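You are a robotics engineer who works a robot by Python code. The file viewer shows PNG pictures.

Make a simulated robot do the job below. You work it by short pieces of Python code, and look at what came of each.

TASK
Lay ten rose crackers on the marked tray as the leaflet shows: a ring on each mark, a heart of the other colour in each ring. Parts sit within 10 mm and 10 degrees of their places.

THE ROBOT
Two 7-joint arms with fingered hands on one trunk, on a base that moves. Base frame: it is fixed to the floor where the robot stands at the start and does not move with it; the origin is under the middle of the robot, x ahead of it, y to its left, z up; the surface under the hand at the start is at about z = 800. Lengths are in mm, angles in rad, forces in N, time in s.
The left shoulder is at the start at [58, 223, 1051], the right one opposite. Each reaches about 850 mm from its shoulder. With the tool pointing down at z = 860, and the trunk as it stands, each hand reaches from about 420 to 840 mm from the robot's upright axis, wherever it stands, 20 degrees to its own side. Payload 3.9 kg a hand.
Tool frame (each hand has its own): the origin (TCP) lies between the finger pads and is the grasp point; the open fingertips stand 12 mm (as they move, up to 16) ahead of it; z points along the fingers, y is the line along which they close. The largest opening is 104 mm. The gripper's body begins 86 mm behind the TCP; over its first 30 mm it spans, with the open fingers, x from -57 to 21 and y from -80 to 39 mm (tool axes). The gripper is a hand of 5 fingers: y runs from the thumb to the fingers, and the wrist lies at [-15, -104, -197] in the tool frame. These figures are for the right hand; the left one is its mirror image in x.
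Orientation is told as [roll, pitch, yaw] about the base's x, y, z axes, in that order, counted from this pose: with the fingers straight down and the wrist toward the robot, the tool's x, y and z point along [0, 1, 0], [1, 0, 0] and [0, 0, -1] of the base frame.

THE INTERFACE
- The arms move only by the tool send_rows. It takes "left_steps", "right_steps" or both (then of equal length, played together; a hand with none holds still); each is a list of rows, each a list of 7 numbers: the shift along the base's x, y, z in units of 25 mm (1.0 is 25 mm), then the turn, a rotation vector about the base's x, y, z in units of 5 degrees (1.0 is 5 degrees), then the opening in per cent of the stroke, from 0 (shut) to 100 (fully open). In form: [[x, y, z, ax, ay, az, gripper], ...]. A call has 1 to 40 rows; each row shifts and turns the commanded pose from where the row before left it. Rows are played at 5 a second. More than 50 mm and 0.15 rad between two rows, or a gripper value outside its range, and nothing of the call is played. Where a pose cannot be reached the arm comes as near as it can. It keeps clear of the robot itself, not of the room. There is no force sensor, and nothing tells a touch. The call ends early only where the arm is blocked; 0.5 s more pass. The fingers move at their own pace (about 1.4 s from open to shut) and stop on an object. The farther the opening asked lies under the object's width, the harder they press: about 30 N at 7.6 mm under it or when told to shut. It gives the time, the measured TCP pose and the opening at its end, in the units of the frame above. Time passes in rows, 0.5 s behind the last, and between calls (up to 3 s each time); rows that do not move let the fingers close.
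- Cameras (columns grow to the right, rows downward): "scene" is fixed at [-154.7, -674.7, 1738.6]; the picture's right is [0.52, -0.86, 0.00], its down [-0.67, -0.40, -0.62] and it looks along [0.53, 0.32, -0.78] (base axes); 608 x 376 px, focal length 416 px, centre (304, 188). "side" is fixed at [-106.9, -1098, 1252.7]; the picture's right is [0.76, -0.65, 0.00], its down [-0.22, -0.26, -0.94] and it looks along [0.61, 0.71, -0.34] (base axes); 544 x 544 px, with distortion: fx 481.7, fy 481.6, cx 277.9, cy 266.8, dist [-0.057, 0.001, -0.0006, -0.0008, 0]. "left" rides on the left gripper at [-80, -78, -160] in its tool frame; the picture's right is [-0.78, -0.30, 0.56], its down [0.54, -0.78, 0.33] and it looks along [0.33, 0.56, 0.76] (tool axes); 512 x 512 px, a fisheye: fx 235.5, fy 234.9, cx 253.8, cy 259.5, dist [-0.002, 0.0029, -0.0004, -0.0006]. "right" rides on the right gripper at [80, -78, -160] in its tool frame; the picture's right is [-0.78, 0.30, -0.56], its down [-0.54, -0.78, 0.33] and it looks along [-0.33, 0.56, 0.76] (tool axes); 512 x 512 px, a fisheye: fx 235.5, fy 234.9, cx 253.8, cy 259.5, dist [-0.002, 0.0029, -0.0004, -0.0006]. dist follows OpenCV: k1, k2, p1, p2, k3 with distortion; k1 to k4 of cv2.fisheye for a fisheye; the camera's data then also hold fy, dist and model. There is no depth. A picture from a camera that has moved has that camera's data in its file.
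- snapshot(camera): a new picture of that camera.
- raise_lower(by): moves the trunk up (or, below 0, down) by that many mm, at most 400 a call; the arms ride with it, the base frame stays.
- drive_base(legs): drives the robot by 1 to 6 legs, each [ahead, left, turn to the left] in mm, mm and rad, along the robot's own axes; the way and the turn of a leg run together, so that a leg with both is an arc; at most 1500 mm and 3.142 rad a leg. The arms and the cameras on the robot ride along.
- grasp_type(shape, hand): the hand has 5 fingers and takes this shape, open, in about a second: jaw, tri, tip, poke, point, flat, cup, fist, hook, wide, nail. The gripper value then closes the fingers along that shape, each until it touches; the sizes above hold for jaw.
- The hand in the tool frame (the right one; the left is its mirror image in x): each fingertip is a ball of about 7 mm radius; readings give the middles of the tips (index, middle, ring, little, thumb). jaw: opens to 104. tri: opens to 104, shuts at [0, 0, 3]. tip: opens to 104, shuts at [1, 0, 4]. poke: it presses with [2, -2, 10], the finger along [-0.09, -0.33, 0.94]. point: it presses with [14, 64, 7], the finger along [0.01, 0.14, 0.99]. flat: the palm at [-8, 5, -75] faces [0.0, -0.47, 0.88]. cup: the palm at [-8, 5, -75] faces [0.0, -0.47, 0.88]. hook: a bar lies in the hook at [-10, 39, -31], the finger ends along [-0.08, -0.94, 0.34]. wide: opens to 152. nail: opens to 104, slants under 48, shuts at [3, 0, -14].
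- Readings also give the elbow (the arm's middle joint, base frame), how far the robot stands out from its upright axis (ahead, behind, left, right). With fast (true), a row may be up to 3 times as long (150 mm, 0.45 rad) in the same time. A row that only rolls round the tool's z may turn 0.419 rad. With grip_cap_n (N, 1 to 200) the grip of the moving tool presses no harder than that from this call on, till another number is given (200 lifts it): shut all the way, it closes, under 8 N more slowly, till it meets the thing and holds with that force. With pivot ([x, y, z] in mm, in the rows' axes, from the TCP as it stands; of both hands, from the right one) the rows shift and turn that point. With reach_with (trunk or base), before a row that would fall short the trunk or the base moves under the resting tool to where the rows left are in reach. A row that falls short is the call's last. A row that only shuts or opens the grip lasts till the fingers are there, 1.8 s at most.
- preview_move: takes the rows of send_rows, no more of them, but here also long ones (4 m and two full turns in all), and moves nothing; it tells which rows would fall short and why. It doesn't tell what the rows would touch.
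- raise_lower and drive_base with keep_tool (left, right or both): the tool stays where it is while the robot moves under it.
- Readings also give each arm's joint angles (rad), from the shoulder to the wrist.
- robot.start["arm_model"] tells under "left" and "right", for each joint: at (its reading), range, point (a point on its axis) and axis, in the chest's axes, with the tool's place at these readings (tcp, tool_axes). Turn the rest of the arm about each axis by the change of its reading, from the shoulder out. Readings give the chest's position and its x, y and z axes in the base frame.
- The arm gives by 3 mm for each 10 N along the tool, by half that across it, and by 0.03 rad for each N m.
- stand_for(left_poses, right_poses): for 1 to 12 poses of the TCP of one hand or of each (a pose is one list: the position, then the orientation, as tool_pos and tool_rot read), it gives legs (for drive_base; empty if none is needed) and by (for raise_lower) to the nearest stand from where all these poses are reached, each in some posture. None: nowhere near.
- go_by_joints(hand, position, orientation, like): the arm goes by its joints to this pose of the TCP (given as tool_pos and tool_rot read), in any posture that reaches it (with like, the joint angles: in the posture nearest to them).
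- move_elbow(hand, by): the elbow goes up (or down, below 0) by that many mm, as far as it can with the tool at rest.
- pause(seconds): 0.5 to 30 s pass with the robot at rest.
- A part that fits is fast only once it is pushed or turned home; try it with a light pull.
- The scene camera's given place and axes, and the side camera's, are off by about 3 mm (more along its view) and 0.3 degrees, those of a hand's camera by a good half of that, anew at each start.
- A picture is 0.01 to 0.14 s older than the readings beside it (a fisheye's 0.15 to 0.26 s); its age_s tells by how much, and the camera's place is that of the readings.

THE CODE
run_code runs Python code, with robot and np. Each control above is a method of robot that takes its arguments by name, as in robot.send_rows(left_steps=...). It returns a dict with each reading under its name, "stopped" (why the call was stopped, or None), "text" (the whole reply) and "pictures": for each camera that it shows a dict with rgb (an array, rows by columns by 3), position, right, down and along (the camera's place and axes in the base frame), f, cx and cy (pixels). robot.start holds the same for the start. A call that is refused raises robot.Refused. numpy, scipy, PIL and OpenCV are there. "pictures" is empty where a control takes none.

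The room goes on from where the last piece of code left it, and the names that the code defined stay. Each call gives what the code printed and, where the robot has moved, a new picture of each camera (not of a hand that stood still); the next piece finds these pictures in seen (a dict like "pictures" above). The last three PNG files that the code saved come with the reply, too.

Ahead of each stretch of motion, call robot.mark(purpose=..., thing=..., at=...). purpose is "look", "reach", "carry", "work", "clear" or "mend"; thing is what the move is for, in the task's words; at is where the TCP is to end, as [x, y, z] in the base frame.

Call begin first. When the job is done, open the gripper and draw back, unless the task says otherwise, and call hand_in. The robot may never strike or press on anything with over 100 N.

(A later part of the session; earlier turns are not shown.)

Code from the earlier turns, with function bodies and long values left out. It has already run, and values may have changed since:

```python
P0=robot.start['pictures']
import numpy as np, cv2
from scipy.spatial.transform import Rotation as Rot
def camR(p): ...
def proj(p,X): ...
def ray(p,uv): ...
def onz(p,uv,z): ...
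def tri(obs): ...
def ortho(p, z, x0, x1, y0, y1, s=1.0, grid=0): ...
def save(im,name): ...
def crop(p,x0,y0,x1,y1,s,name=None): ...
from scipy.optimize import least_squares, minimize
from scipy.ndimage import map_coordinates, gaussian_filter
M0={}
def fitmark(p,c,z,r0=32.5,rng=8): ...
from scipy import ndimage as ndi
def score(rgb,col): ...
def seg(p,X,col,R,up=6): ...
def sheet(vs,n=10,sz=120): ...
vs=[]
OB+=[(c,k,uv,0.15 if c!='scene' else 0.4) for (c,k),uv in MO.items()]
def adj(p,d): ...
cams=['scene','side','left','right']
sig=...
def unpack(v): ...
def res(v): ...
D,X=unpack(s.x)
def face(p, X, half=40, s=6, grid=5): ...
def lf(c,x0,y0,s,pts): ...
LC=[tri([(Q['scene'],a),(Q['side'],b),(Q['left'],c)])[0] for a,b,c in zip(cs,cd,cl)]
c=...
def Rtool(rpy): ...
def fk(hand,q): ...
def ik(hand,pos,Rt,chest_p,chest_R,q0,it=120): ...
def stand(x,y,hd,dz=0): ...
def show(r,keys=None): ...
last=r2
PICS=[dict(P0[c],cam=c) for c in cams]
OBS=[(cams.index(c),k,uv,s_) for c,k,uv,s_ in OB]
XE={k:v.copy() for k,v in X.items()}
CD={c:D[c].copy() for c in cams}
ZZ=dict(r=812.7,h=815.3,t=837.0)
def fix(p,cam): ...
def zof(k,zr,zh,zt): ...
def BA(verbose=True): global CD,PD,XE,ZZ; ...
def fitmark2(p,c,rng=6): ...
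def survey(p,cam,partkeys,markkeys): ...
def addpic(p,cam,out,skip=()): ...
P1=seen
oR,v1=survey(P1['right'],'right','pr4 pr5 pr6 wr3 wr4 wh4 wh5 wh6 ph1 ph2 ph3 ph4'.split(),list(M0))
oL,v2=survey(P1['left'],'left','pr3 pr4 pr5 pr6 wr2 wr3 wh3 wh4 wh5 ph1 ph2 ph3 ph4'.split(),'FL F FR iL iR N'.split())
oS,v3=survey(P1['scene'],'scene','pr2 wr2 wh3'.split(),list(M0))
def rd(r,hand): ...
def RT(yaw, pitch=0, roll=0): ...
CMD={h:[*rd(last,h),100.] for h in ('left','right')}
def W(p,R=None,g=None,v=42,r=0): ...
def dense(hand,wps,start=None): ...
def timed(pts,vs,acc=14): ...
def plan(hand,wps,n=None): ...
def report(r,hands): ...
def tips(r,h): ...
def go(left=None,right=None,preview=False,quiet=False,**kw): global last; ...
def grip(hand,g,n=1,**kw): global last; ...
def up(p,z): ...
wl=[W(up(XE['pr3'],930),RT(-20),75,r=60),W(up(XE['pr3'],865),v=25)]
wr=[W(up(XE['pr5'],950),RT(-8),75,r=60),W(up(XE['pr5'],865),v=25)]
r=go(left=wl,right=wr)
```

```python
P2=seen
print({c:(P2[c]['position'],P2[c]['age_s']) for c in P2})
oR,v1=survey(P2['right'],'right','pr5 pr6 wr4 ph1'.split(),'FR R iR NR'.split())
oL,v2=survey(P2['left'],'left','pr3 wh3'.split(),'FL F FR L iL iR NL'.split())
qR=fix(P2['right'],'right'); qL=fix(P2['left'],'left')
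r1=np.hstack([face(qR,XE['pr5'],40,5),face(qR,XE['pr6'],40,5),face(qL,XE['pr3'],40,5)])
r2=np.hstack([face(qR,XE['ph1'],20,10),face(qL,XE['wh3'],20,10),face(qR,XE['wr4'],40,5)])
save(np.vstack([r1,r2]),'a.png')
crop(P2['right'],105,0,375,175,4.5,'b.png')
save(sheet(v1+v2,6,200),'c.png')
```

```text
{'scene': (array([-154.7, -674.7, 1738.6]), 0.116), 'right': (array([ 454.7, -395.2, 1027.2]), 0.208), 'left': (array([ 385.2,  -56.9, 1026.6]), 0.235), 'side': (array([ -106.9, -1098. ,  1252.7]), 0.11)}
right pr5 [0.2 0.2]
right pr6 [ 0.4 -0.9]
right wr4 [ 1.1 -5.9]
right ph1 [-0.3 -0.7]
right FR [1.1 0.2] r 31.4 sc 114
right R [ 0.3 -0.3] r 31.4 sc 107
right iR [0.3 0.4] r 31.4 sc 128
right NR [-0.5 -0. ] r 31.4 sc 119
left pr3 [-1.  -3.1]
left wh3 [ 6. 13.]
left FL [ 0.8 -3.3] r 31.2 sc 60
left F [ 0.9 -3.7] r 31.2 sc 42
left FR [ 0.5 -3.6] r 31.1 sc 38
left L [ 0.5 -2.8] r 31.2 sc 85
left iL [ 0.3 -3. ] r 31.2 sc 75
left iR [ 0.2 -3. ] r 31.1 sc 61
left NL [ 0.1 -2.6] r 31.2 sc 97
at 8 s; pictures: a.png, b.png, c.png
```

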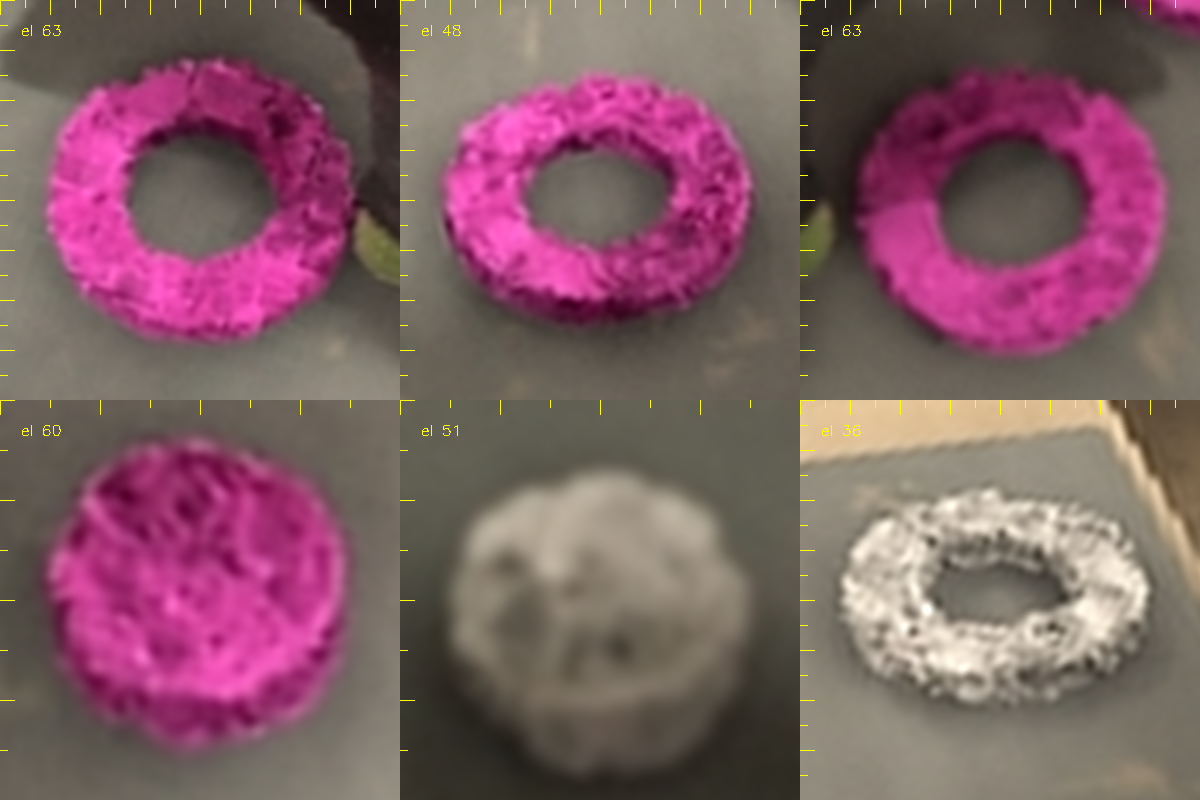

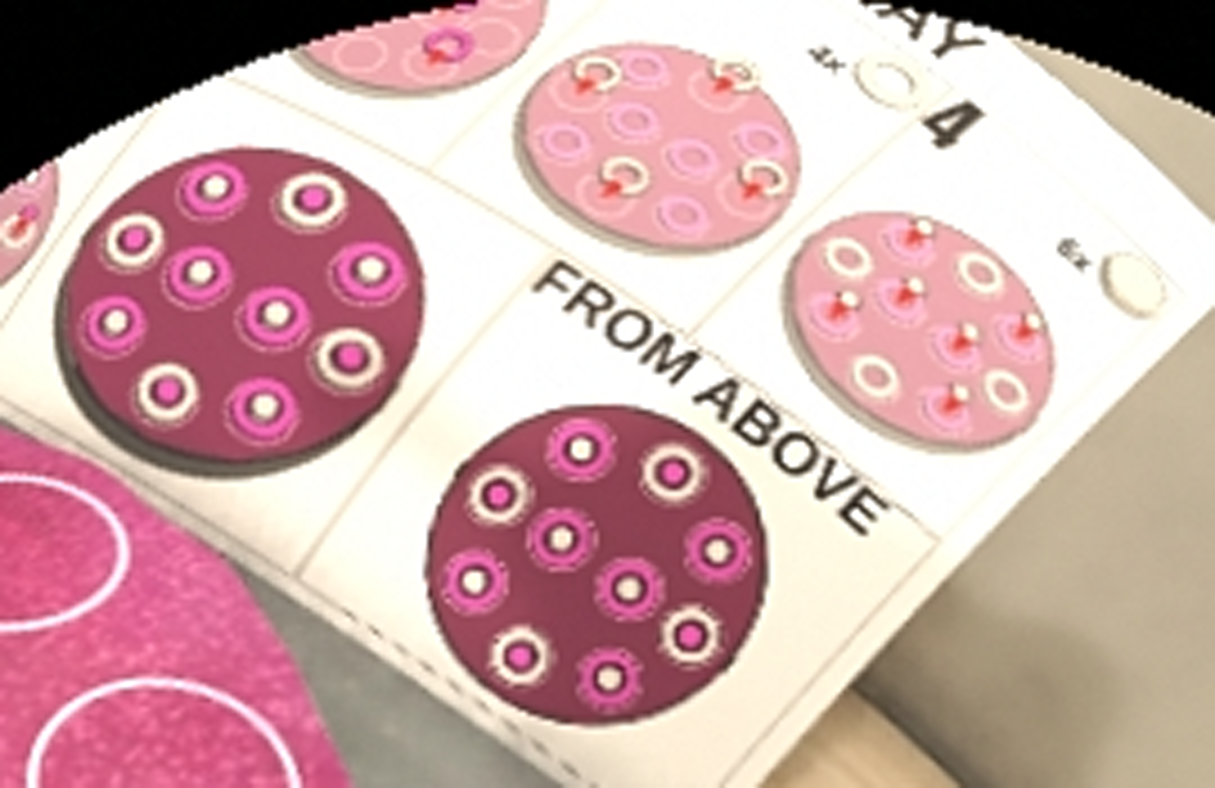

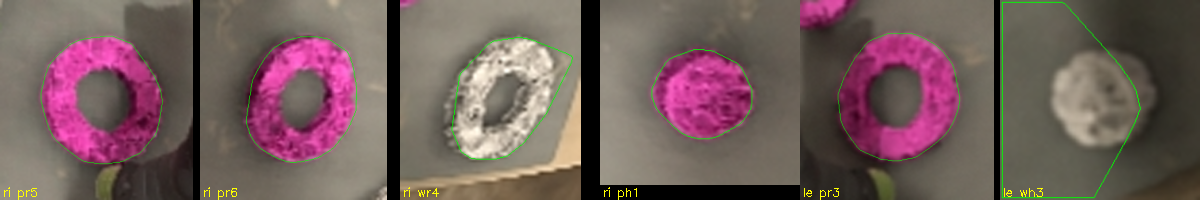

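```python
addpic(P2['right'],'right',oR,skip=['wr4']); iR2=len(PICS)-1; addpic(P2['left'],'left',oL,skip=['wh3']); iL2=len(PICS)-1
BA()
def best(i): return adj(PICS[i],CD[PICS[i]['cam']]+PD.get(i,0))
# plane sweep on the mat's texture
def sweep(pa,pb,box,zs):
    out=[]
    for z in zs:
        A=[ortho(p,z,*box,1.0).astype(float) for p in (pa,pb)]
        A=[gaussian_filter(a[...,0]-a[...,2]*0.6,1.5)-gaussian_filter(a[...,0]-a[...,2]*0.6,6) for a in A]
        out.append(np.corrcoef(A[0].ravel(),A[1].ravel())[0,1])
    return zs[int(np.argmax(out))],round(max(out),2)
zs=np.arange(798,816,0.5)
for box in [(345,400,-470,-380),(330,380,-620,-530),(420,480,-530,-430),(570,680,-510,-440)]:
    print(box,sweep(best(iR2),best(1),box,zs),sweep(best(iR2),best(5),box,zs),sweep(best(iR2),best(4),box,zs),sweep(best(iR2),best(0),box,zs))
TC=np.mean([XE[k] for k in M0],0); print(TC)
def overlay(p,curves,box,s):
    im=crop(p,*box,s)
    for c,col in curves:
        uv=(proj(p,c)-box[:2]+0.5)*s-0.5
        for u in uv: cv2.circle(im,(int(round(u[0])),int(round(u[1]))),1,col,-1)
    return im
def circ(c,r,z,n=120):
    a=np.linspace(0,2*np.pi,n,endpoint=False); return np.stack([c[0]+r*np.cos(a),c[1]+r*np.sin(a),0*a+z],-1)
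cv=[(circ(TC,160,ZZ['t']),(255,255,0)),(circ(TC,160,ZZ['t']-28),(0,255,255))]
save(np.vstack([overlay(best(iL2),cv,(260,150,510,260),5),overlay(best(1),cv,(180,250,336,330),8)[:,:1250].repeat(1,0)[:, :1250] if False else np.pad(overlay(best(1),cv,(180,250,336,330),8),((0,0),(0,2),(0,0)))]),'a.png')
u=np.linspace(0.3,1,1260); v=np.linspace(0.08,1,1100); U,V=np.meshgrid(u,v); U=U[...,None]; V=V[...,None]
Pts=(1-V)*((1-U)*LC[0]+U*LC[1])+V*((1-U)*LC[3]+U*LC[2])
uv=proj(best(iR2),Pts).astype(np.float32); save(cv2.remap(np.ascontiguousarray(PICS[iR2]['rgb']),uv[...,0],uv[...,1],cv2.INTER_LANCZOS4),'b.png')
```

```text
cost 26.1 n 154 {'r': np.float64(813.4), 'h': np.float64(816.2), 't': np.float64(837.7)} [1.6 1.6 1.6]
[[-0.13 -0.73  0.12 -1.41 -1.23 -0.69]
 [-0.09  0.27  0.11  0.28  0.34 -0.43]
 [-0.38  0.87  0.64  0.45 -0.74  0.73]
 [ 0.72  1.47 -0.71  0.46 -1.    0.08]]
F 651.9 -278.0; FL 629.6 -192.0; FR 607.0 -354.7; L 552.8 -147.2; N 421.6 -246.3; NL 466.8 -169.4; NR 443.8 -332.2; R 520.7 -377.1; iL 542.4 -221.5; iR 531.0 -302.8; ph1 384.8 -501.3; ph2 496.4 -562.3; ph3 638.2 -667.7; ph4 623.1 -756.6; pr1 688.4 170.0; pr2 567.9 -26.2; pr3 482.7 -12.1; pr4 640.4 -556.1; pr5 517.3 -487.2; pr6 422.2 -590.6; wh1 694.7 63.9; wh2 591.7 201.4; wh3 440.5 104.2; wh4 544.3 -603.7; wh5 476.5 -694.0; wh6 418.6 -713.6; wr1 659.7 -16.0; wr2 530.6 96.3; wr3 555.4 -672.4; wr4 342.6 -671.9 sd 1.5
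(345, 400, -470, -380) (np.float64(809.0), np.float64(0.74)) (np.float64(811.0), np.float64(0.87)) (np.float64(809.5), np.float64(0.89)) (np.float64(810.0), np.float64(0.28))
(330, 380, -620, -530) (np.float64(809.0), np.float64(0.92)) (np.float64(810.5), np.float64(0.91)) (np.float64(809.5), np.float64(0.94)) (np.float64(809.5), np.float64(0.93))
(420, 480, -530, -430) (np.float64(809.0), np.float64(0.26)) (np.float64(809.5), np.float64(0.29)) (np.float64(810.0), np.float64(0.24)) (np.float64(810.0), np.float64(0.24))
(570, 680, -510, -440) (np.float64(808.5), np.float64(0.59)) (np.float64(807.0), np.float64(0.64)) (np.float64(808.5), np.float64(0.6)) (np.float64(808.5), np.float64(0.65))
[ 536.76646757 -262.13121223  837.69339332]
at 8 s; pictures: a.png, b.png
```

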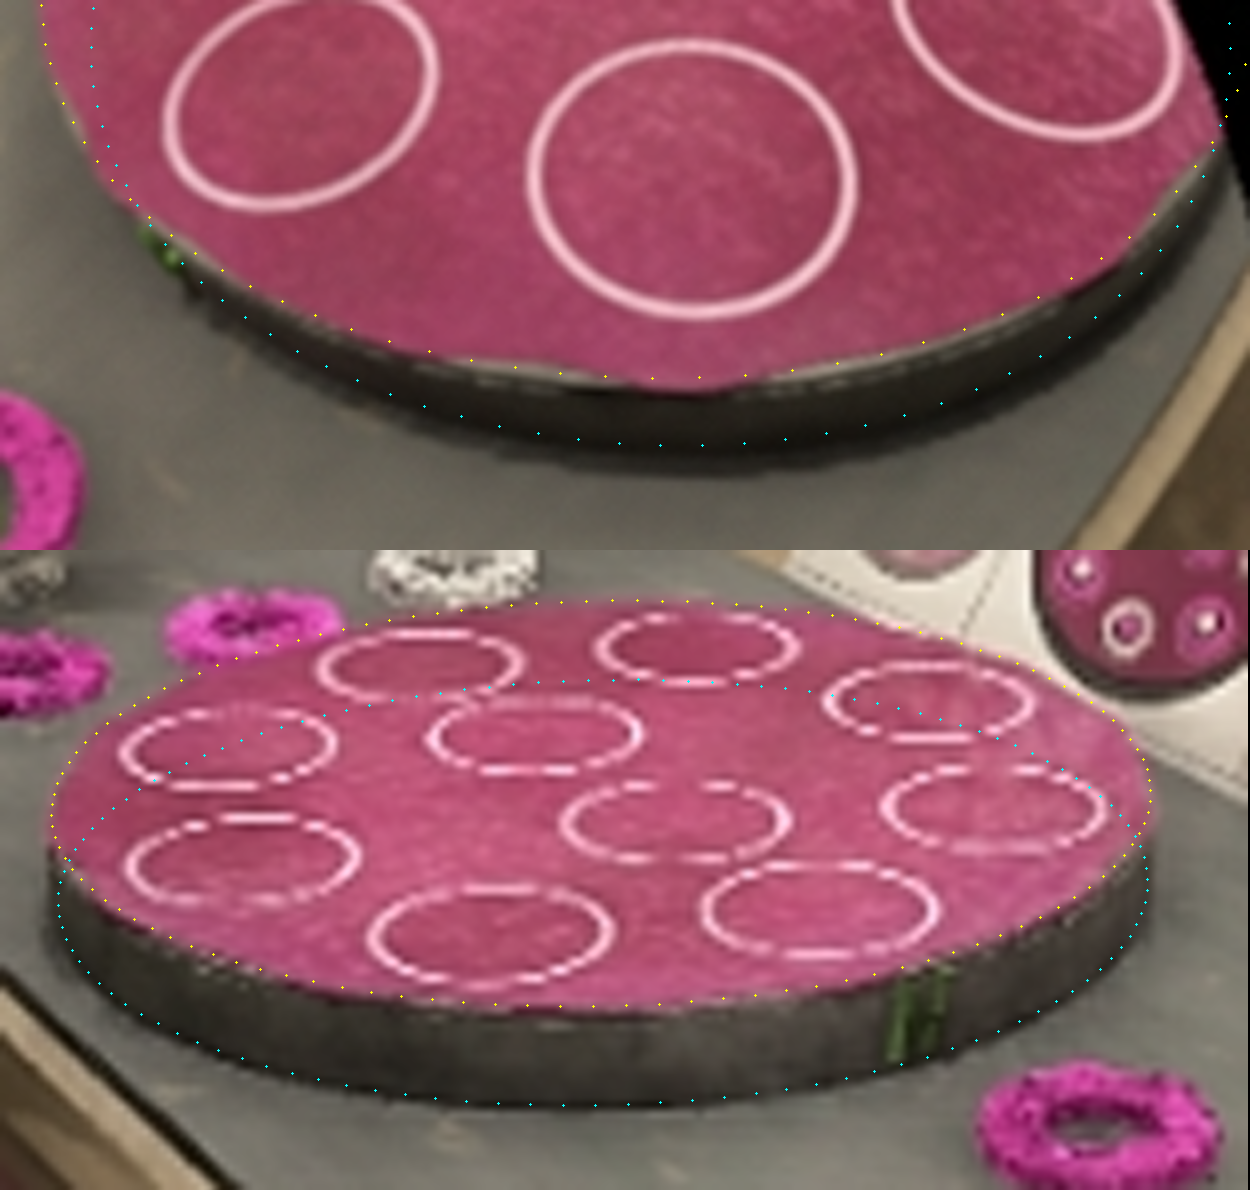

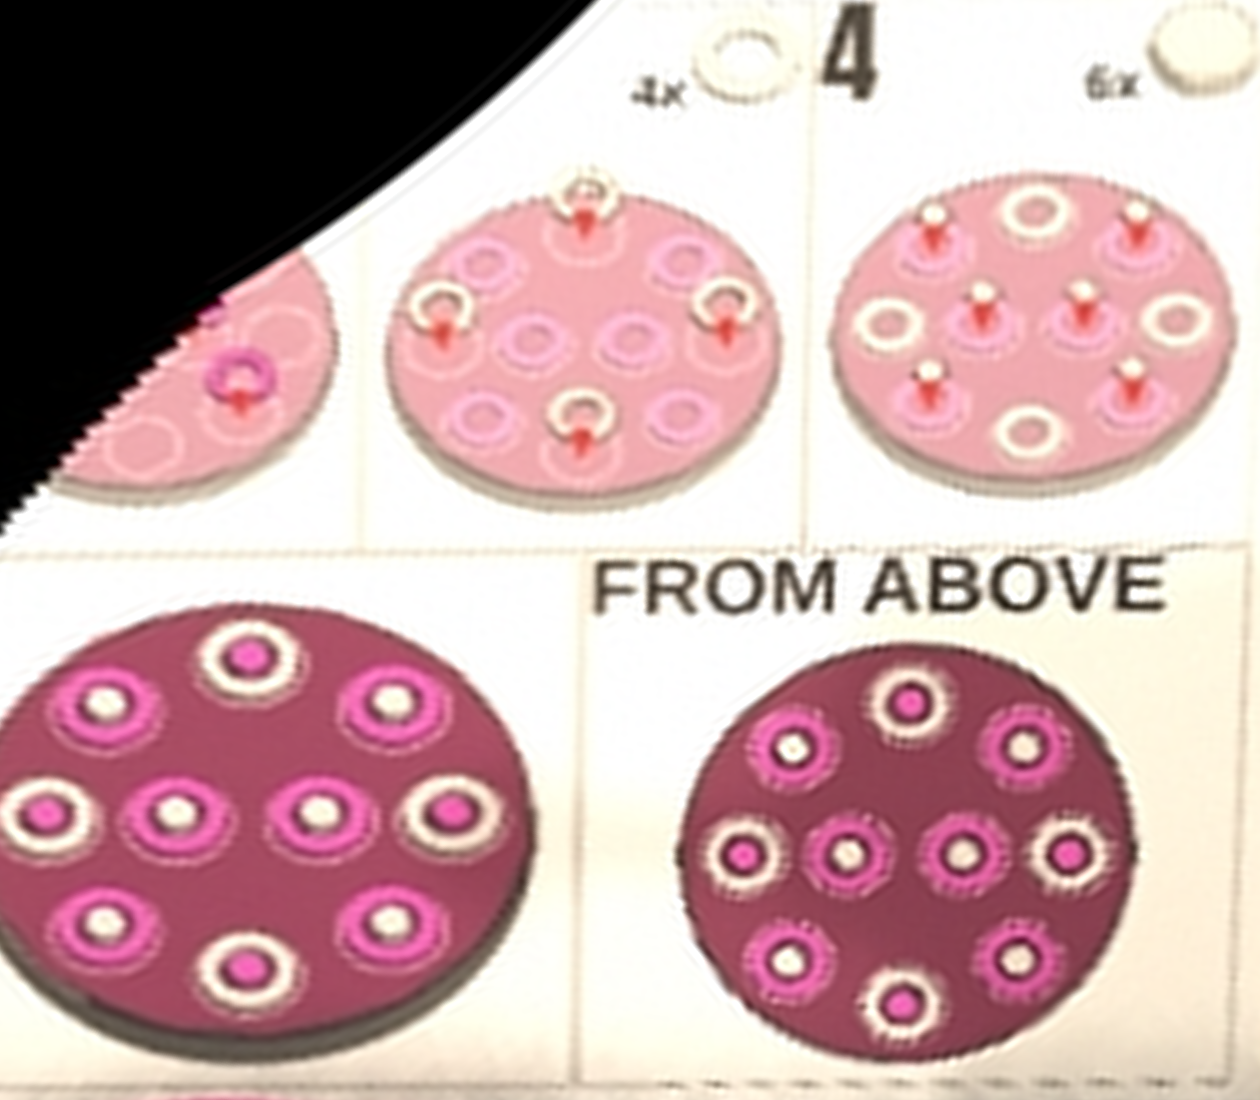

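```python
def ball(p,c,r=7,n=40):
    a=c-np.asarray(p['position']); a/=np.linalg.norm(a); u=np.cross(a,[0,0,1.]); u/=np.linalg.norm(u); w=np.cross(u,a)
    t=np.linspace(0,2*np.pi,n,endpoint=False)[:,None]; return c+r*(np.cos(t)*u+np.sin(t)*w)
def handview(h,p=None,r=None,extra=[],s=5):
    p=fix(p or seen[h],h); T=tips(r or last,h)
    cv=[(ball(p,T[i]),(255,255,0)) for i in (0,1,4)]+extra
    return overlay(p,cv,(190,210,320,380) if h=='right' else (200,210,330,380),s)
save(np.hstack([handview('left',P2['left']),handview('right',P2['right'])]),'a.png')
q=best(1); T=tips(last,'right')
save(overlay(dict(q,rgb=P2['side']['rgb']),[(ball(q,T[i],n=20),(255,255,0)) for i in (0,1,4)],(280,250,370,340),10),'b.png')
```

```text
at 8 s; pictures: a.png, b.png
```

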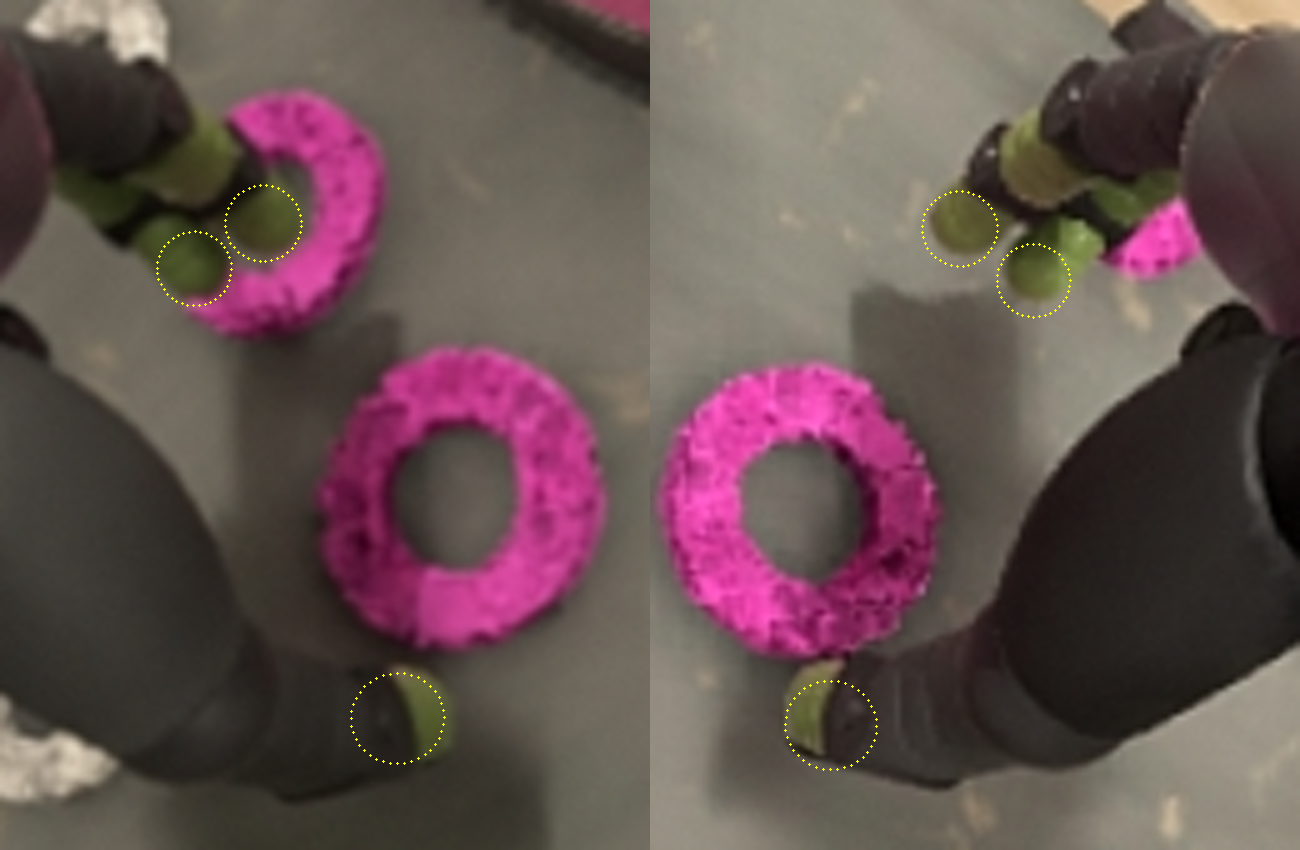

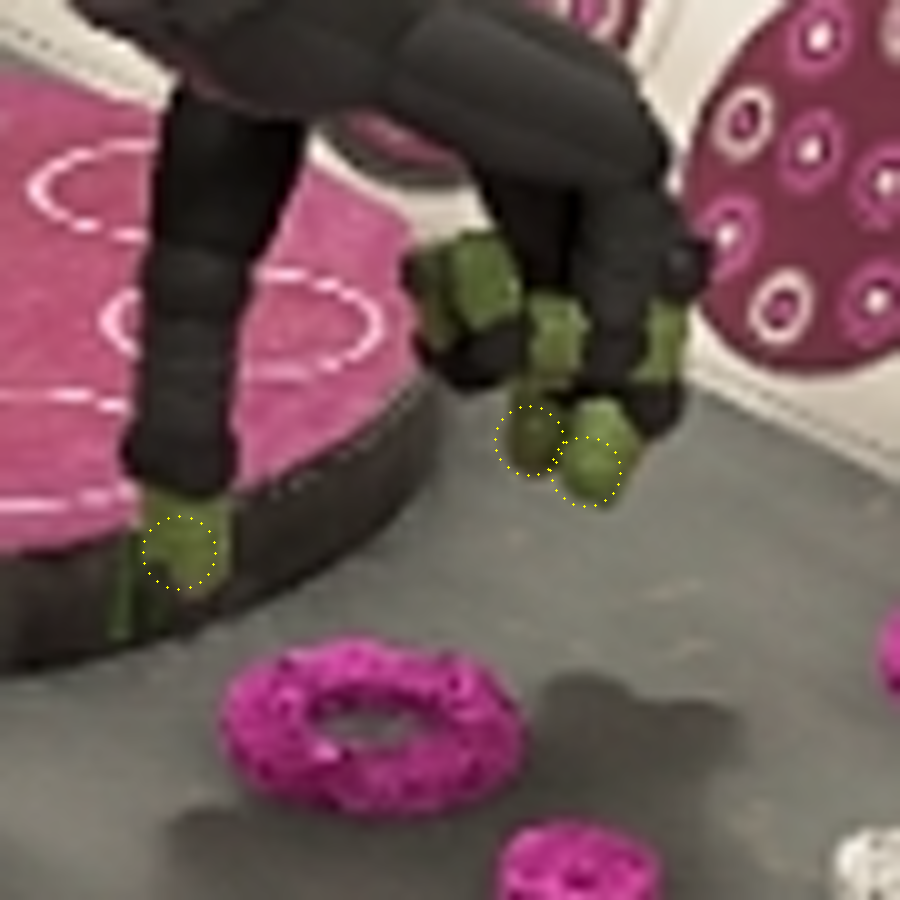

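```python
def sync(h):
    p,R=rd(last,h); CMD[h][0]=p; CMD[h][1]=R
sync('right')
t=up(XE['pr5'],819.5)
robot.mark(purpose='reach',thing='pink ring',at=t.round(1).tolist())
r=go(right=[W(up(t,835),RT(-8,-1),70,v=20,r=5),W(t,v=7)])
print(r['right_fingertips'],tips(r,'right').round(1))
```

```text
right t 9.5 pos [ 518.8 -486.   820.6] err [1.5 1.2 1.1] roterr [-0.11  0.04  0.32] w 73.9 elbow [205.9, -662.8, 1163.2] q [-0.89  2.44  0.77  1.85  1.08 -0.77  1.41]
[[9.2, 43.2, 4.0], [-9.4, 42.6, 4.2], [-25.2, -6.7, -55.2], [-35.9, -8.1, -61.9], [0.2, -44.5, 3.4]] [[ 562.9 -482.7  817.3]
 [ 559.8 -501.   817.1]
 [ 507.9 -509.8  875.7]
 [ 505.  -520.2  882.4]
 [ 474.8 -479.9  816.4]]
at 9 s; pictures: scene, right, side
```

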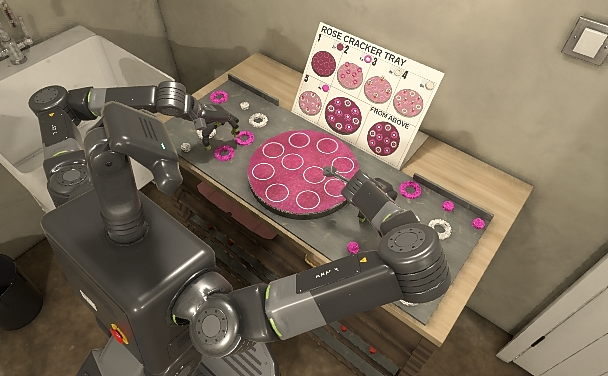

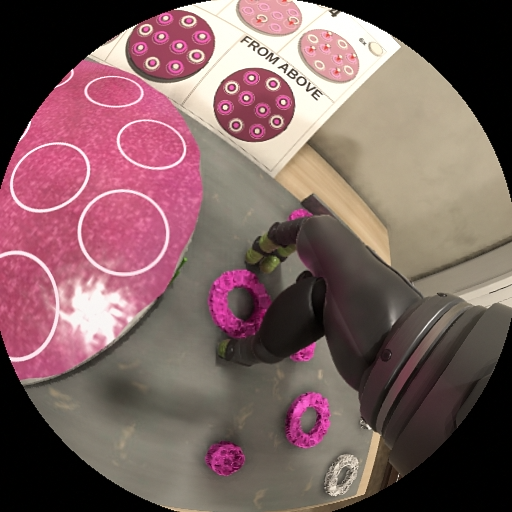

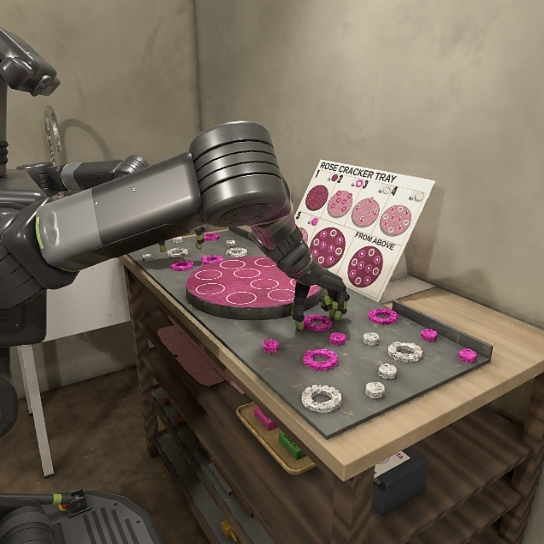

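```python
P3=seen
oR,v1=survey(P3['right'],'right','pr6 ph1'.split(),'FR R iR F'.split())
print(P3['right']['position'], rd(last,'right')[0]+rd(last,'right')[1].apply([80,-78,-160]))
q=best(1); T=tips(last,'right')
a=overlay(dict(q,rgb=P3['side']['rgb']),[(ball(q,T[i],n=20),(255,255,0)) for i in (0,1,4)],(285,290,355,345),10)
b=handview('right',extra=[(circ(XE['pr5'],30,XE['pr5'][2],60),(0,255,255))])
save(a,'a.png'); save(b,'b.png')
```

```text
right pr6 [-0.5 -0.1]
right ph1 [-0.7 -0.6]
right FR [-1.3 -1. ] r 31.0 sc 112
right R [-1.3 -1.2] r 31.0 sc 123
right iR [-1.4 -1.4] r 31.0 sc 129
right F [-1.5 -1. ] r 31.0 sc 96
[ 449.5 -397.8  981.2] [ 449.5482986  -395.61794179  979.0906477 ]
at 9 s; pictures: a.png, b.png
```

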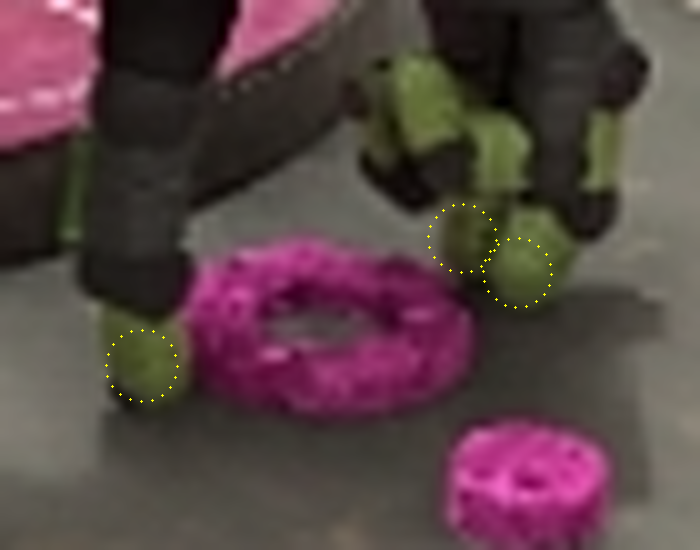

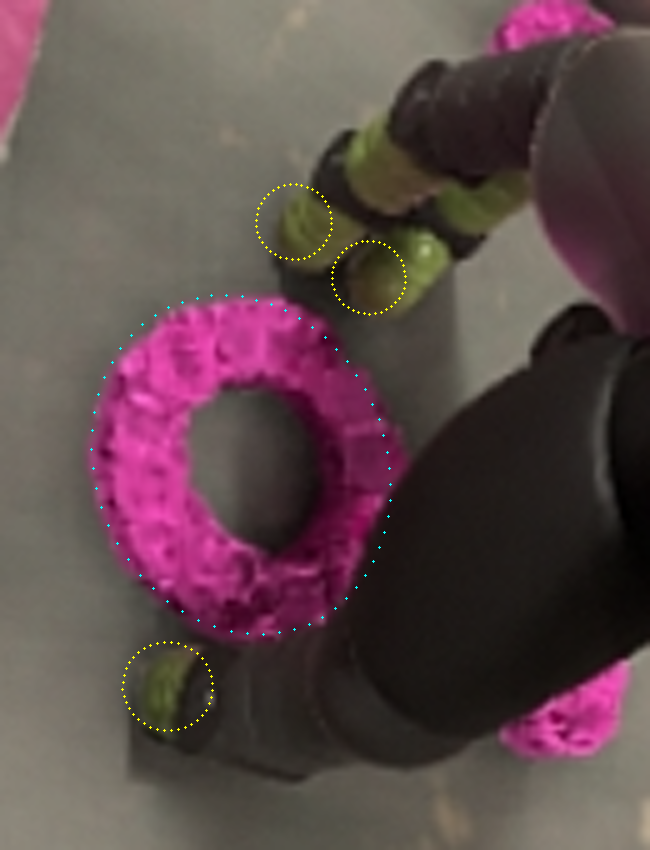

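```python
r=grip('right',35,grip_cap_n=6)
print(r['right_fingertips'],tips(r,'right').round(1))
print(r['text'][:300])
```

```text
right t 10.4 pos [ 518.5 -486.   820.9] err [1.2 1.2 1.4] roterr [-0.01  0.32  0.32] w 53.4 elbow [203.6, -661.4, 1163.5] q [-0.89  2.44  0.77  1.85  1.09 -0.77  1.4 ]
[[8.2, 29.7, 4.7], [-8.9, 30.5, 3.4], [-25.4, -7.2, -56.2], [-35.9, -8.1, -61.9], [0.0, -39.2, 3.5]] [[ 549.1 -481.9  816.5]
 [ 547.6 -498.9  817.9]
 [ 507.3 -510.1  877. ]
 [ 504.9 -520.3  882.7]
 [ 479.7 -480.8  816.9]]
time_s: 10.4
left_tool_pos: [485.9, -7.7, 866.4]
left_tool_rot: [-0.006, 0.002, -0.347]
left_gripper_width: 77.5
left_shape: tri
left_fingertips: [[-8.2, 45.7, 4.6], [8.1, 45.8, 4.0], [24.3, -6.8, -55.5], [36.0, -7.8, -63.5], [-0.6, -46.7, 2.8]]
left_joint angles: [1.583, 1.25, -1.337, 2.187, 1.136,
at 10 s; pictures: scene, right, side
```

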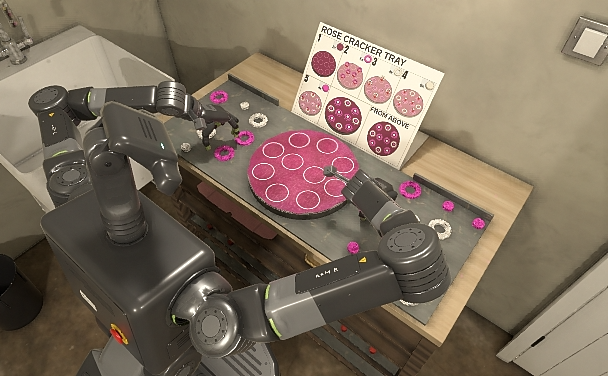

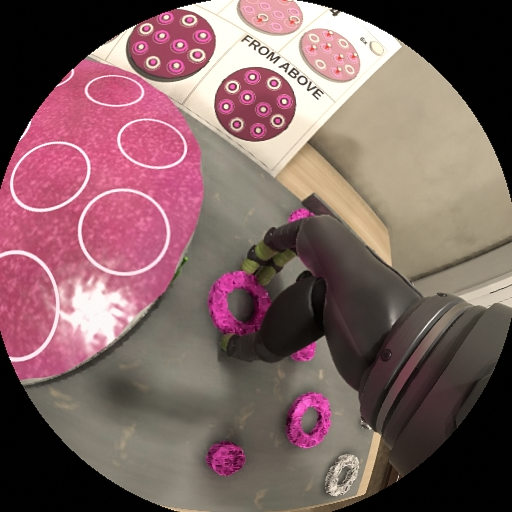

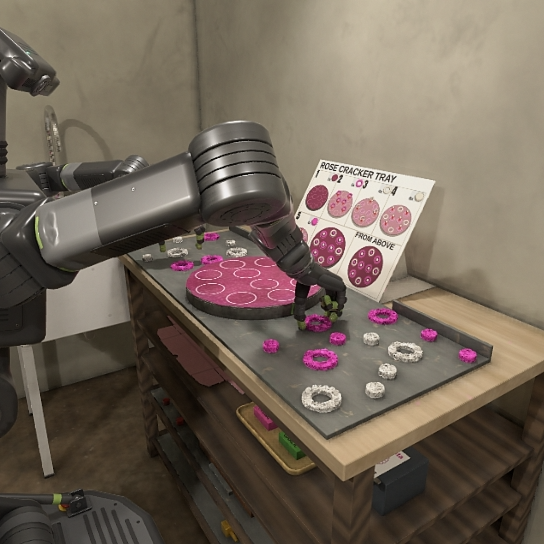

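```python
def carry(h,tgt,R,zhi=878,zend=861,v=40):
    p=CMD[h][0]
    return [W(up(p,p[2]+14),v=10,r=4),W(up(p,zhi),v=22,r=38),W(up(tgt,zhi),R,v=v,r=14),W(up(tgt,zend),v=14)]
t=XE['iR']+[1,0,0]
robot.mark(purpose='carry',thing='pink ring',at=up(t,848).round(1).tolist())
r=go(right=carry('right',t,RT(-3,-1)))
print(r['right_fingertips'],tips(r,'right').round(1))
```

```text
right t 12.4 pos [ 526.  -370.9  878.2] err [ -6.  -68.1  17.2] roterr [-0.13 -0.2  -1.59] w 50.7 elbow [256.0, -631.0, 1117.4] q [-1.15  2.56  1.33  1.83  1.1  -1.19  1.33]
[[8.8, 28.9, 4.0], [-8.9, 30.5, 3.4], [-25.3, -3.9, -66.1], [-36.9, -5.9, -69.4], [0.0, -37.9, 3.3]] [[ 555.6 -364.5  874.8]
 [ 555.8 -382.2  875.5]
 [ 518.7 -395.6  944.3]
 [ 515.7 -407.   947.5]
 [ 488.3 -367.9  874.1]]
at 12 s; pictures: scene, right, side
```

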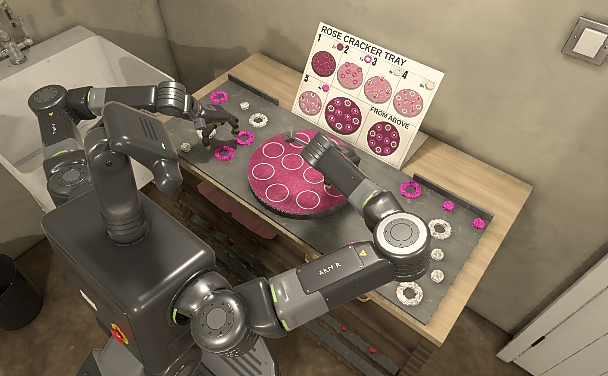

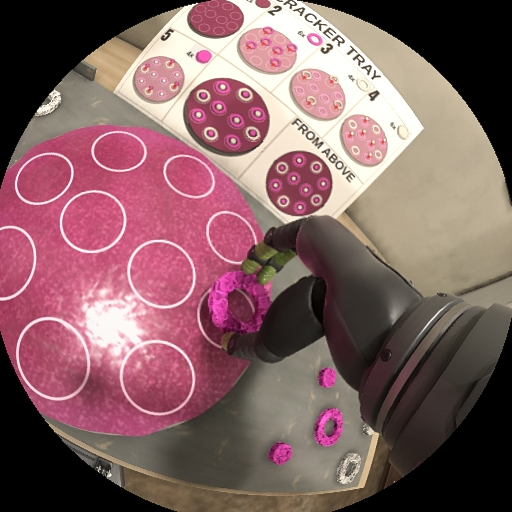

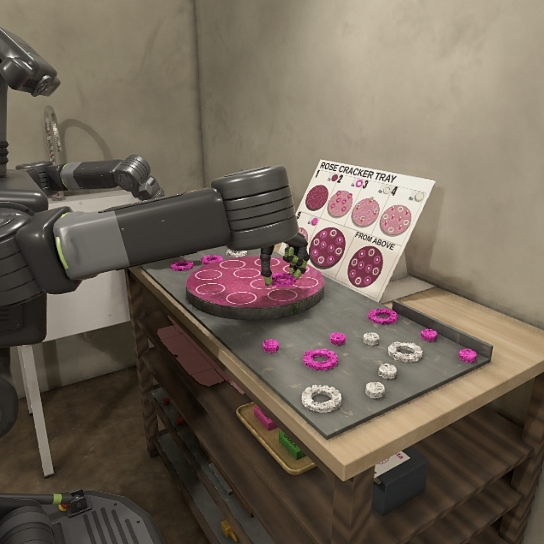

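```python
print(last['text'][:60]); print([l for l in last['text'].split('\n') if ':' not in l[:30] or len(l)>130])
sync('right'); CMD['right'][1]=RT(-4.6,-1)
def chest(r=None):
    r=r or last; R=np.array(r['chest axes']).T; U,S,Vt=np.linalg.svd(R); return np.array(r['chest position'],float),U@Vt
c_p,c_R=chest(); qn=np.array(last['right_joint angles'])
for k in ['iR','FR','NR','R']:
    for yaw in (-8,10,25,40):
        q,ep,er,mg,el=ik('right',up(XE[k],849),Rtool([0,0,np.radians(yaw)]),c_p,c_R,qn,80)
        print(k,yaw,'ep %.1f mg %.2f'%(ep,mg),q.round(2),el.round())
for k,yaw in [('iR',-3),('iR',20),('NR',10),('NR',20),('FR',15)]:
    print(k,yaw); go(right=[W(up(XE[k],878),RT(yaw,-1),r=14),W(up(XE[k],849),v=14)],preview=True)
```

```text
time_s: 12.4
left_tool_pos: [484.8, -6.0, 867.8]
left_tool_r
['right hand out of reach, approached as far as the arm can: row 7 (row 7: joint 1, 2 at its end (1 is at the shoulder); short by 19.0 mm and 0.0 rad)', "right joints allow a turn about the tool's z of: [0.0, -1.396]"]
iR -8 ep 96.8 mg 0.00 [-1.15  2.57  1.3   1.77  1.06 -1.25  1.52] [ 256. -625. 1116.]
iR 10 ep 62.5 mg 0.00 [-1.15  2.57  1.28  1.76  1.13 -1.01  1.18] [ 256. -625. 1115.]
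iR 25 ep 42.2 mg 0.00 [-1.15  2.57  1.25  1.72  1.28 -0.83  0.82] [ 256. -625. 1115.]
iR 40 ep 34.0 mg 0.00 [-1.15  2.57  1.22  1.65  1.55 -0.71  0.36] [ 256. -625. 1114.]
FR -8 ep 107.1 mg 0.00 [-1.15  2.57  1.26  1.48  1.16 -1.07  1.26] [ 256. -625. 1115.]
FR 10 ep 80.1 mg 0.00 [-1.15  2.57  1.23  1.45  1.31 -0.86  0.86] [ 256. -625. 1114.]
FR 25 ep 70.1 mg 0.00 [-1.15  2.57  1.21  1.38  1.57 -0.74  0.42] [ 256. -626. 1114.]
FR 40 ep 74.5 mg 0.00 [-1.15  2.57  1.19  1.29  1.91 -0.71 -0.11] [ 256. -626. 1113.]
NR -8 ep 18.3 mg 0.00 [-1.08  2.57  1.21  2.11  1.04 -1.29  1.71] [ 251. -625. 1132.]
NR 10 ep 1.8 mg 0.00 [-0.95  2.57  1.04  2.11  1.06 -0.94  1.45] [ 237. -624. 1166.]
NR 25 ep 0.0 mg 0.03 [-0.9   2.54  0.96  2.08  1.16 -0.71  1.13] [ 226. -632. 1175.]
NR 40 ep 0.0 mg 0.06 [-0.89  2.51  0.92  2.02  1.42 -0.54  0.64] [ 220. -638. 1174.]
R -8 ep 12.7 mg 0.00 [-1.06  2.57  1.12  1.84  1.11 -1.08  1.47] [ 249. -625. 1137.]
R 10 ep 1.0 mg 0.00 [-0.96  2.57  0.98  1.83  1.23 -0.77  1.14] [ 239. -625. 1161.]
R 25 ep 0.0 mg 0.02 [-0.94  2.54  0.93  1.78  1.45 -0.59  0.71] [ 233. -631. 1164.]
R 40 ep 0.0 mg 0.04 [-0.97  2.52  0.95  1.69  1.83 -0.54  0.11] [ 232. -636. 1154.]
iR -3
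6 rows right hand would fall short: row 1, 2, 3, 4 (row 1: joint 1, 2 at its end (1 is at the shoulder); short by 7.0 mm and 0.0 rad; another posture of the arm reaches the last pose; with reach_with the robot looks for a place from which the rows are in reach)
right fingertips at the last pose, as now bent (base frame): [[562.0, -296.0, 845.0], [562.0, -314.0, 845.0], [525.0, -328.0, 915.0], [523.0, -340.0, 918.0], [494.0, -301.0, 845.0]]
iR 20
8 rows right hand would fall short: row 2, 3, 4, 5, 6, 8 (row 2: joint 1, 2 at its end (1 is at the shoulder); short by 8.0 mm and 0.035 rad; another posture of the arm reaches the last pose; with reach_with the robot looks for a place from which the rows are in reach)
right fingertips at the last pose, as now bent (base frame): [[556.0, -285.0, 845.0], [563.0, -301.0, 845.0], [536.0, -329.0, 915.0], [538.0, -341.0, 919.0], [496.0, -316.0, 845.0]]
NR 10
7 rows every row is in reach
right fingertips at the last pose, as now bent (base frame): [[472.0, -319.0, 845.0], [476.0, -336.0, 845.0], [444.0, -358.0, 915.0], [444.0, -370.0, 918.0], [408.0, -339.0, 845.0]]
NR 20
8 rows every row is in reach
right fingertips at the last pose, as now bent (base frame): [[469.0, -314.0, 846.0], [476.0, -331.0, 846.0], [448.0, -358.0, 915.0], [451.0, -370.0, 919.0], [409.0, -345.0, 845.0]]
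FR 15
7 rows right hand would fall short: row 2, 3, 4, 5, 7 (row 2: joint 1, 2 at its end (1 is at the shoulder); short by 15.0 mm and 0.052 rad; another posture of the arm reaches the last pose; with reach_with the robot looks for a place from which the rows are in reach)
right fingertips at the last pose, as now bent (base frame): [[634.0, -339.0, 845.0], [640.0, -356.0, 845.0], [609.0, -381.0, 915.0], [610.0, -393.0, 919.0], [572.0, -365.0, 845.0]]
at 12 s; pictures: scene, side
```

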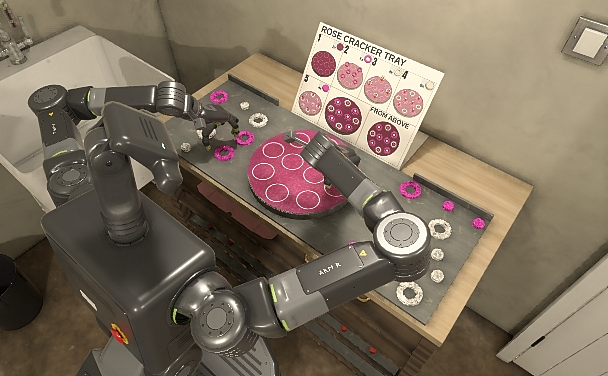

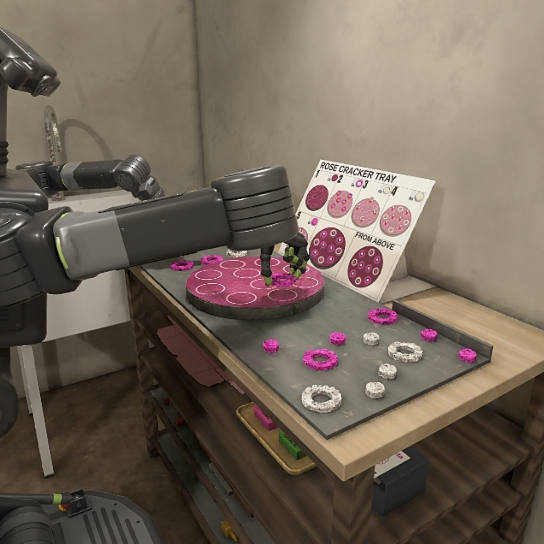

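```python
def member(im,col):
    f=im.astype(float); R_,G_,B_=f[...,0],f[...,1],f[...,2]
    if col=='p': return np.clip(((B_-G_)/(R_+12)-0.30)/0.14,0,1)*np.clip((R_-G_-18)/18,0,1)
    mx=f.max(-1); mn=f.min(-1)
    return np.clip((0.42-(R_-G_)/(R_+8)*2.0)/0.14,0,1)*np.clip((mx-105)/30,0,1)
def fitpart(p,c,col,ring=True,rng=6,show_=None,mem=None,occ=True):
    Ro,Ri,hh=(30.,15.3,2.5) if ring else (14.4,0,4.5)
    s=3; H=int(Ro+16); box=(c[0]-H,c[0]+H,c[1]-H,c[1]+H)
    im=ortho(p,c[2],*box,s); m=(mem or member)(im,col)
    f=im.astype(float); dark=(f.max(-1)<62)&(f[...,0]-f[...,1]<22); green=(f[...,1]>f[...,2]*1.45)&(f[...,1]>0.85*f[...,0])
    wgt=1-ndi.binary_dilation(ndi.binary_opening(dark|green,iterations=3),iterations=5)*1.0*occ
    n=im.shape[0]; xs=box[1]-np.arange(n)/s; ys=box[3]-np.arange(im.shape[1])/s; Yg,Xg=np.meshgrid(ys,xs)
    a=c-np.asarray(p['position']); sh=a[:2]/abs(a[2])*hh; L=np.linalg.norm(sh); u=sh/L
    def model(x,y,dr=0):
        dx=Xg-x; dy=Yg-y; al=dx*u[0]+dy*u[1]; ac=-dx*u[1]+dy*u[0]
        o=np.clip((Ro+dr-np.hypot(np.maximum(abs(al)-L,0),ac))/1.5+.5,0,1)
        if ring: o=o*np.clip((np.hypot(abs(al)+L,ac)-Ri+dr)/1.5+.5,0,1)
        return o
    cost=lambda v:np.sum(wgt*(model(*v)-m)**2)
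    b=min((cost([c[0]+dx,c[1]+dy]),dx,dy) for dx in np.arange(-rng,rng+1,3) for dy in np.arange(-rng,rng+1,3))
    x0=np.array([c[0]+b[1],c[1]+b[2],0]); so=minimize(cost,x0,method='Nelder-Mead',options=dict(xatol=0.05,fatol=0.1,initial_simplex=x0+np.vstack([np.zeros(3),np.eye(3)])))
    o=model(*so.x); vis=im.copy(); vis[(o>0.38)&(o<0.62)]=(0,255,0)
    mv=np.dstack([m*255,m*255*wgt,m*255*wgt+(1-wgt)*120]).astype(np.uint8)
    if show_ is not None: show_.append(np.vstack([cv2.resize(vis,(276,276)),cv2.resize(mv,(276,276))]))
    return np.array([so.x[0],so.x[1],c[2]]),so.x[2]
def campose_to_tool(p,h):
    # tool pose belonging to this picture (nominal mount from the averaged readings)
    Rc=camR(p); Rt=Rc.T@MR[h]; return np.asarray(p['position'])-Rt@MP[h],Rot.from_matrix(Rt)
MP={};MR={}
for h in ('left','right'):
    p_,R_=rd(robot.start,h); MP[h]=R_.inv().apply(P0[h]['position']-p_); MR[h]=camR(P0[h])@R_.as_matrix(); print(h,MP[h])
p_,R_=rd(last,'right'); print(R_.inv().apply(last['pictures']['right']['position']-p_), list(last['pictures']), list(seen))
PH=last['pictures']['right']
tp,tR=campose_to_tool(PH,'right'); vs=[]
c,dr=fitpart(fix(PH,'right'),tp+tR.apply([0,-3.5,7]),'p',show_=vs); print(tR.inv().apply(c-tp),dr)
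c,dr=fitpart(fix(P2['left'],'left'),XE['pr3'],'p',show_=vs); print(c-XE['pr3'],dr)
c,dr=fitpart(fix(P3['right'],'right'),XE['pr5'],'p',show_=vs); print(c-XE['pr5'],dr)
c,dr=fitpart(fix(P3['right'],'right'),XE['wr4'],'w',show_=vs); print(c-XE['wr4'],dr)
save(np.hstack(vs),'a.png')
```

```text
left [ -80.18559896  -77.06084609 -160.48026583]
right [  80.33818714  -77.80281265 -160.78705803]
Traceback (most recent call last):
  File "code22", line 33, in <module>
    p_,R_=rd(last,'right'); print(R_.inv().apply(last['pictures']['right']['position']-p_), list(last['pictures']), list(seen))
                                                 ~~~~~~~~~~~~~~~~^^^^^^^^^
KeyError: 'right'
at 12 s; pictures: none, as the robot has not moved
```

```python
print(list(last['pictures']), list(seen))
sn=robot.snapshot(camera='right'); print([k for k in sn]); 
PH=sn['pictures']['right']; print(PH['position'],sn.get('right_tool_pos'),sn.get('time_s'))
tp,tR=campose_to_tool(PH,'right'); vs=[]; print(tp)
c,dr=fitpart(fix(PH,'right'),tp+tR.apply([0,-3.5,7]),'p',show_=vs); print(tR.inv().apply(c-tp),dr)
c,dr=fitpart(fix(P2['left'],'left'),XE['pr3'],'p',show_=vs); print(c-XE['pr3'],dr)
c,dr=fitpart(fix(P3['right'],'right'),XE['pr5'],'p',show_=vs); print(c-XE['pr5'],dr)
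c,dr=fitpart(fix(P3['right'],'right'),XE['wr4'],'w',show_=vs); print(c-XE['wr4'],dr)
save(np.hstack(vs),'a.png')
```

```text
[] ['scene', 'right', 'left', 'side']
['stopped', 'text', 'taken', 'pictures']
[ 452.6 -283.6 1036.4] None None
[ 526.85362    -370.74811177  877.49252211]
[ 1.79830591 -2.05628179  7.02154346] -4.237852870309116
[ 0.75420032 -1.86837179  0.        ] -4.083215776364302
[-0.47232626 -0.8292393   0.        ] -2.2484172914950245
[ 1.36718623e+09 -2.46629452e+09  0.00000000e+00] 2819894819.9033756
at 12 s; pictures: a.png
```

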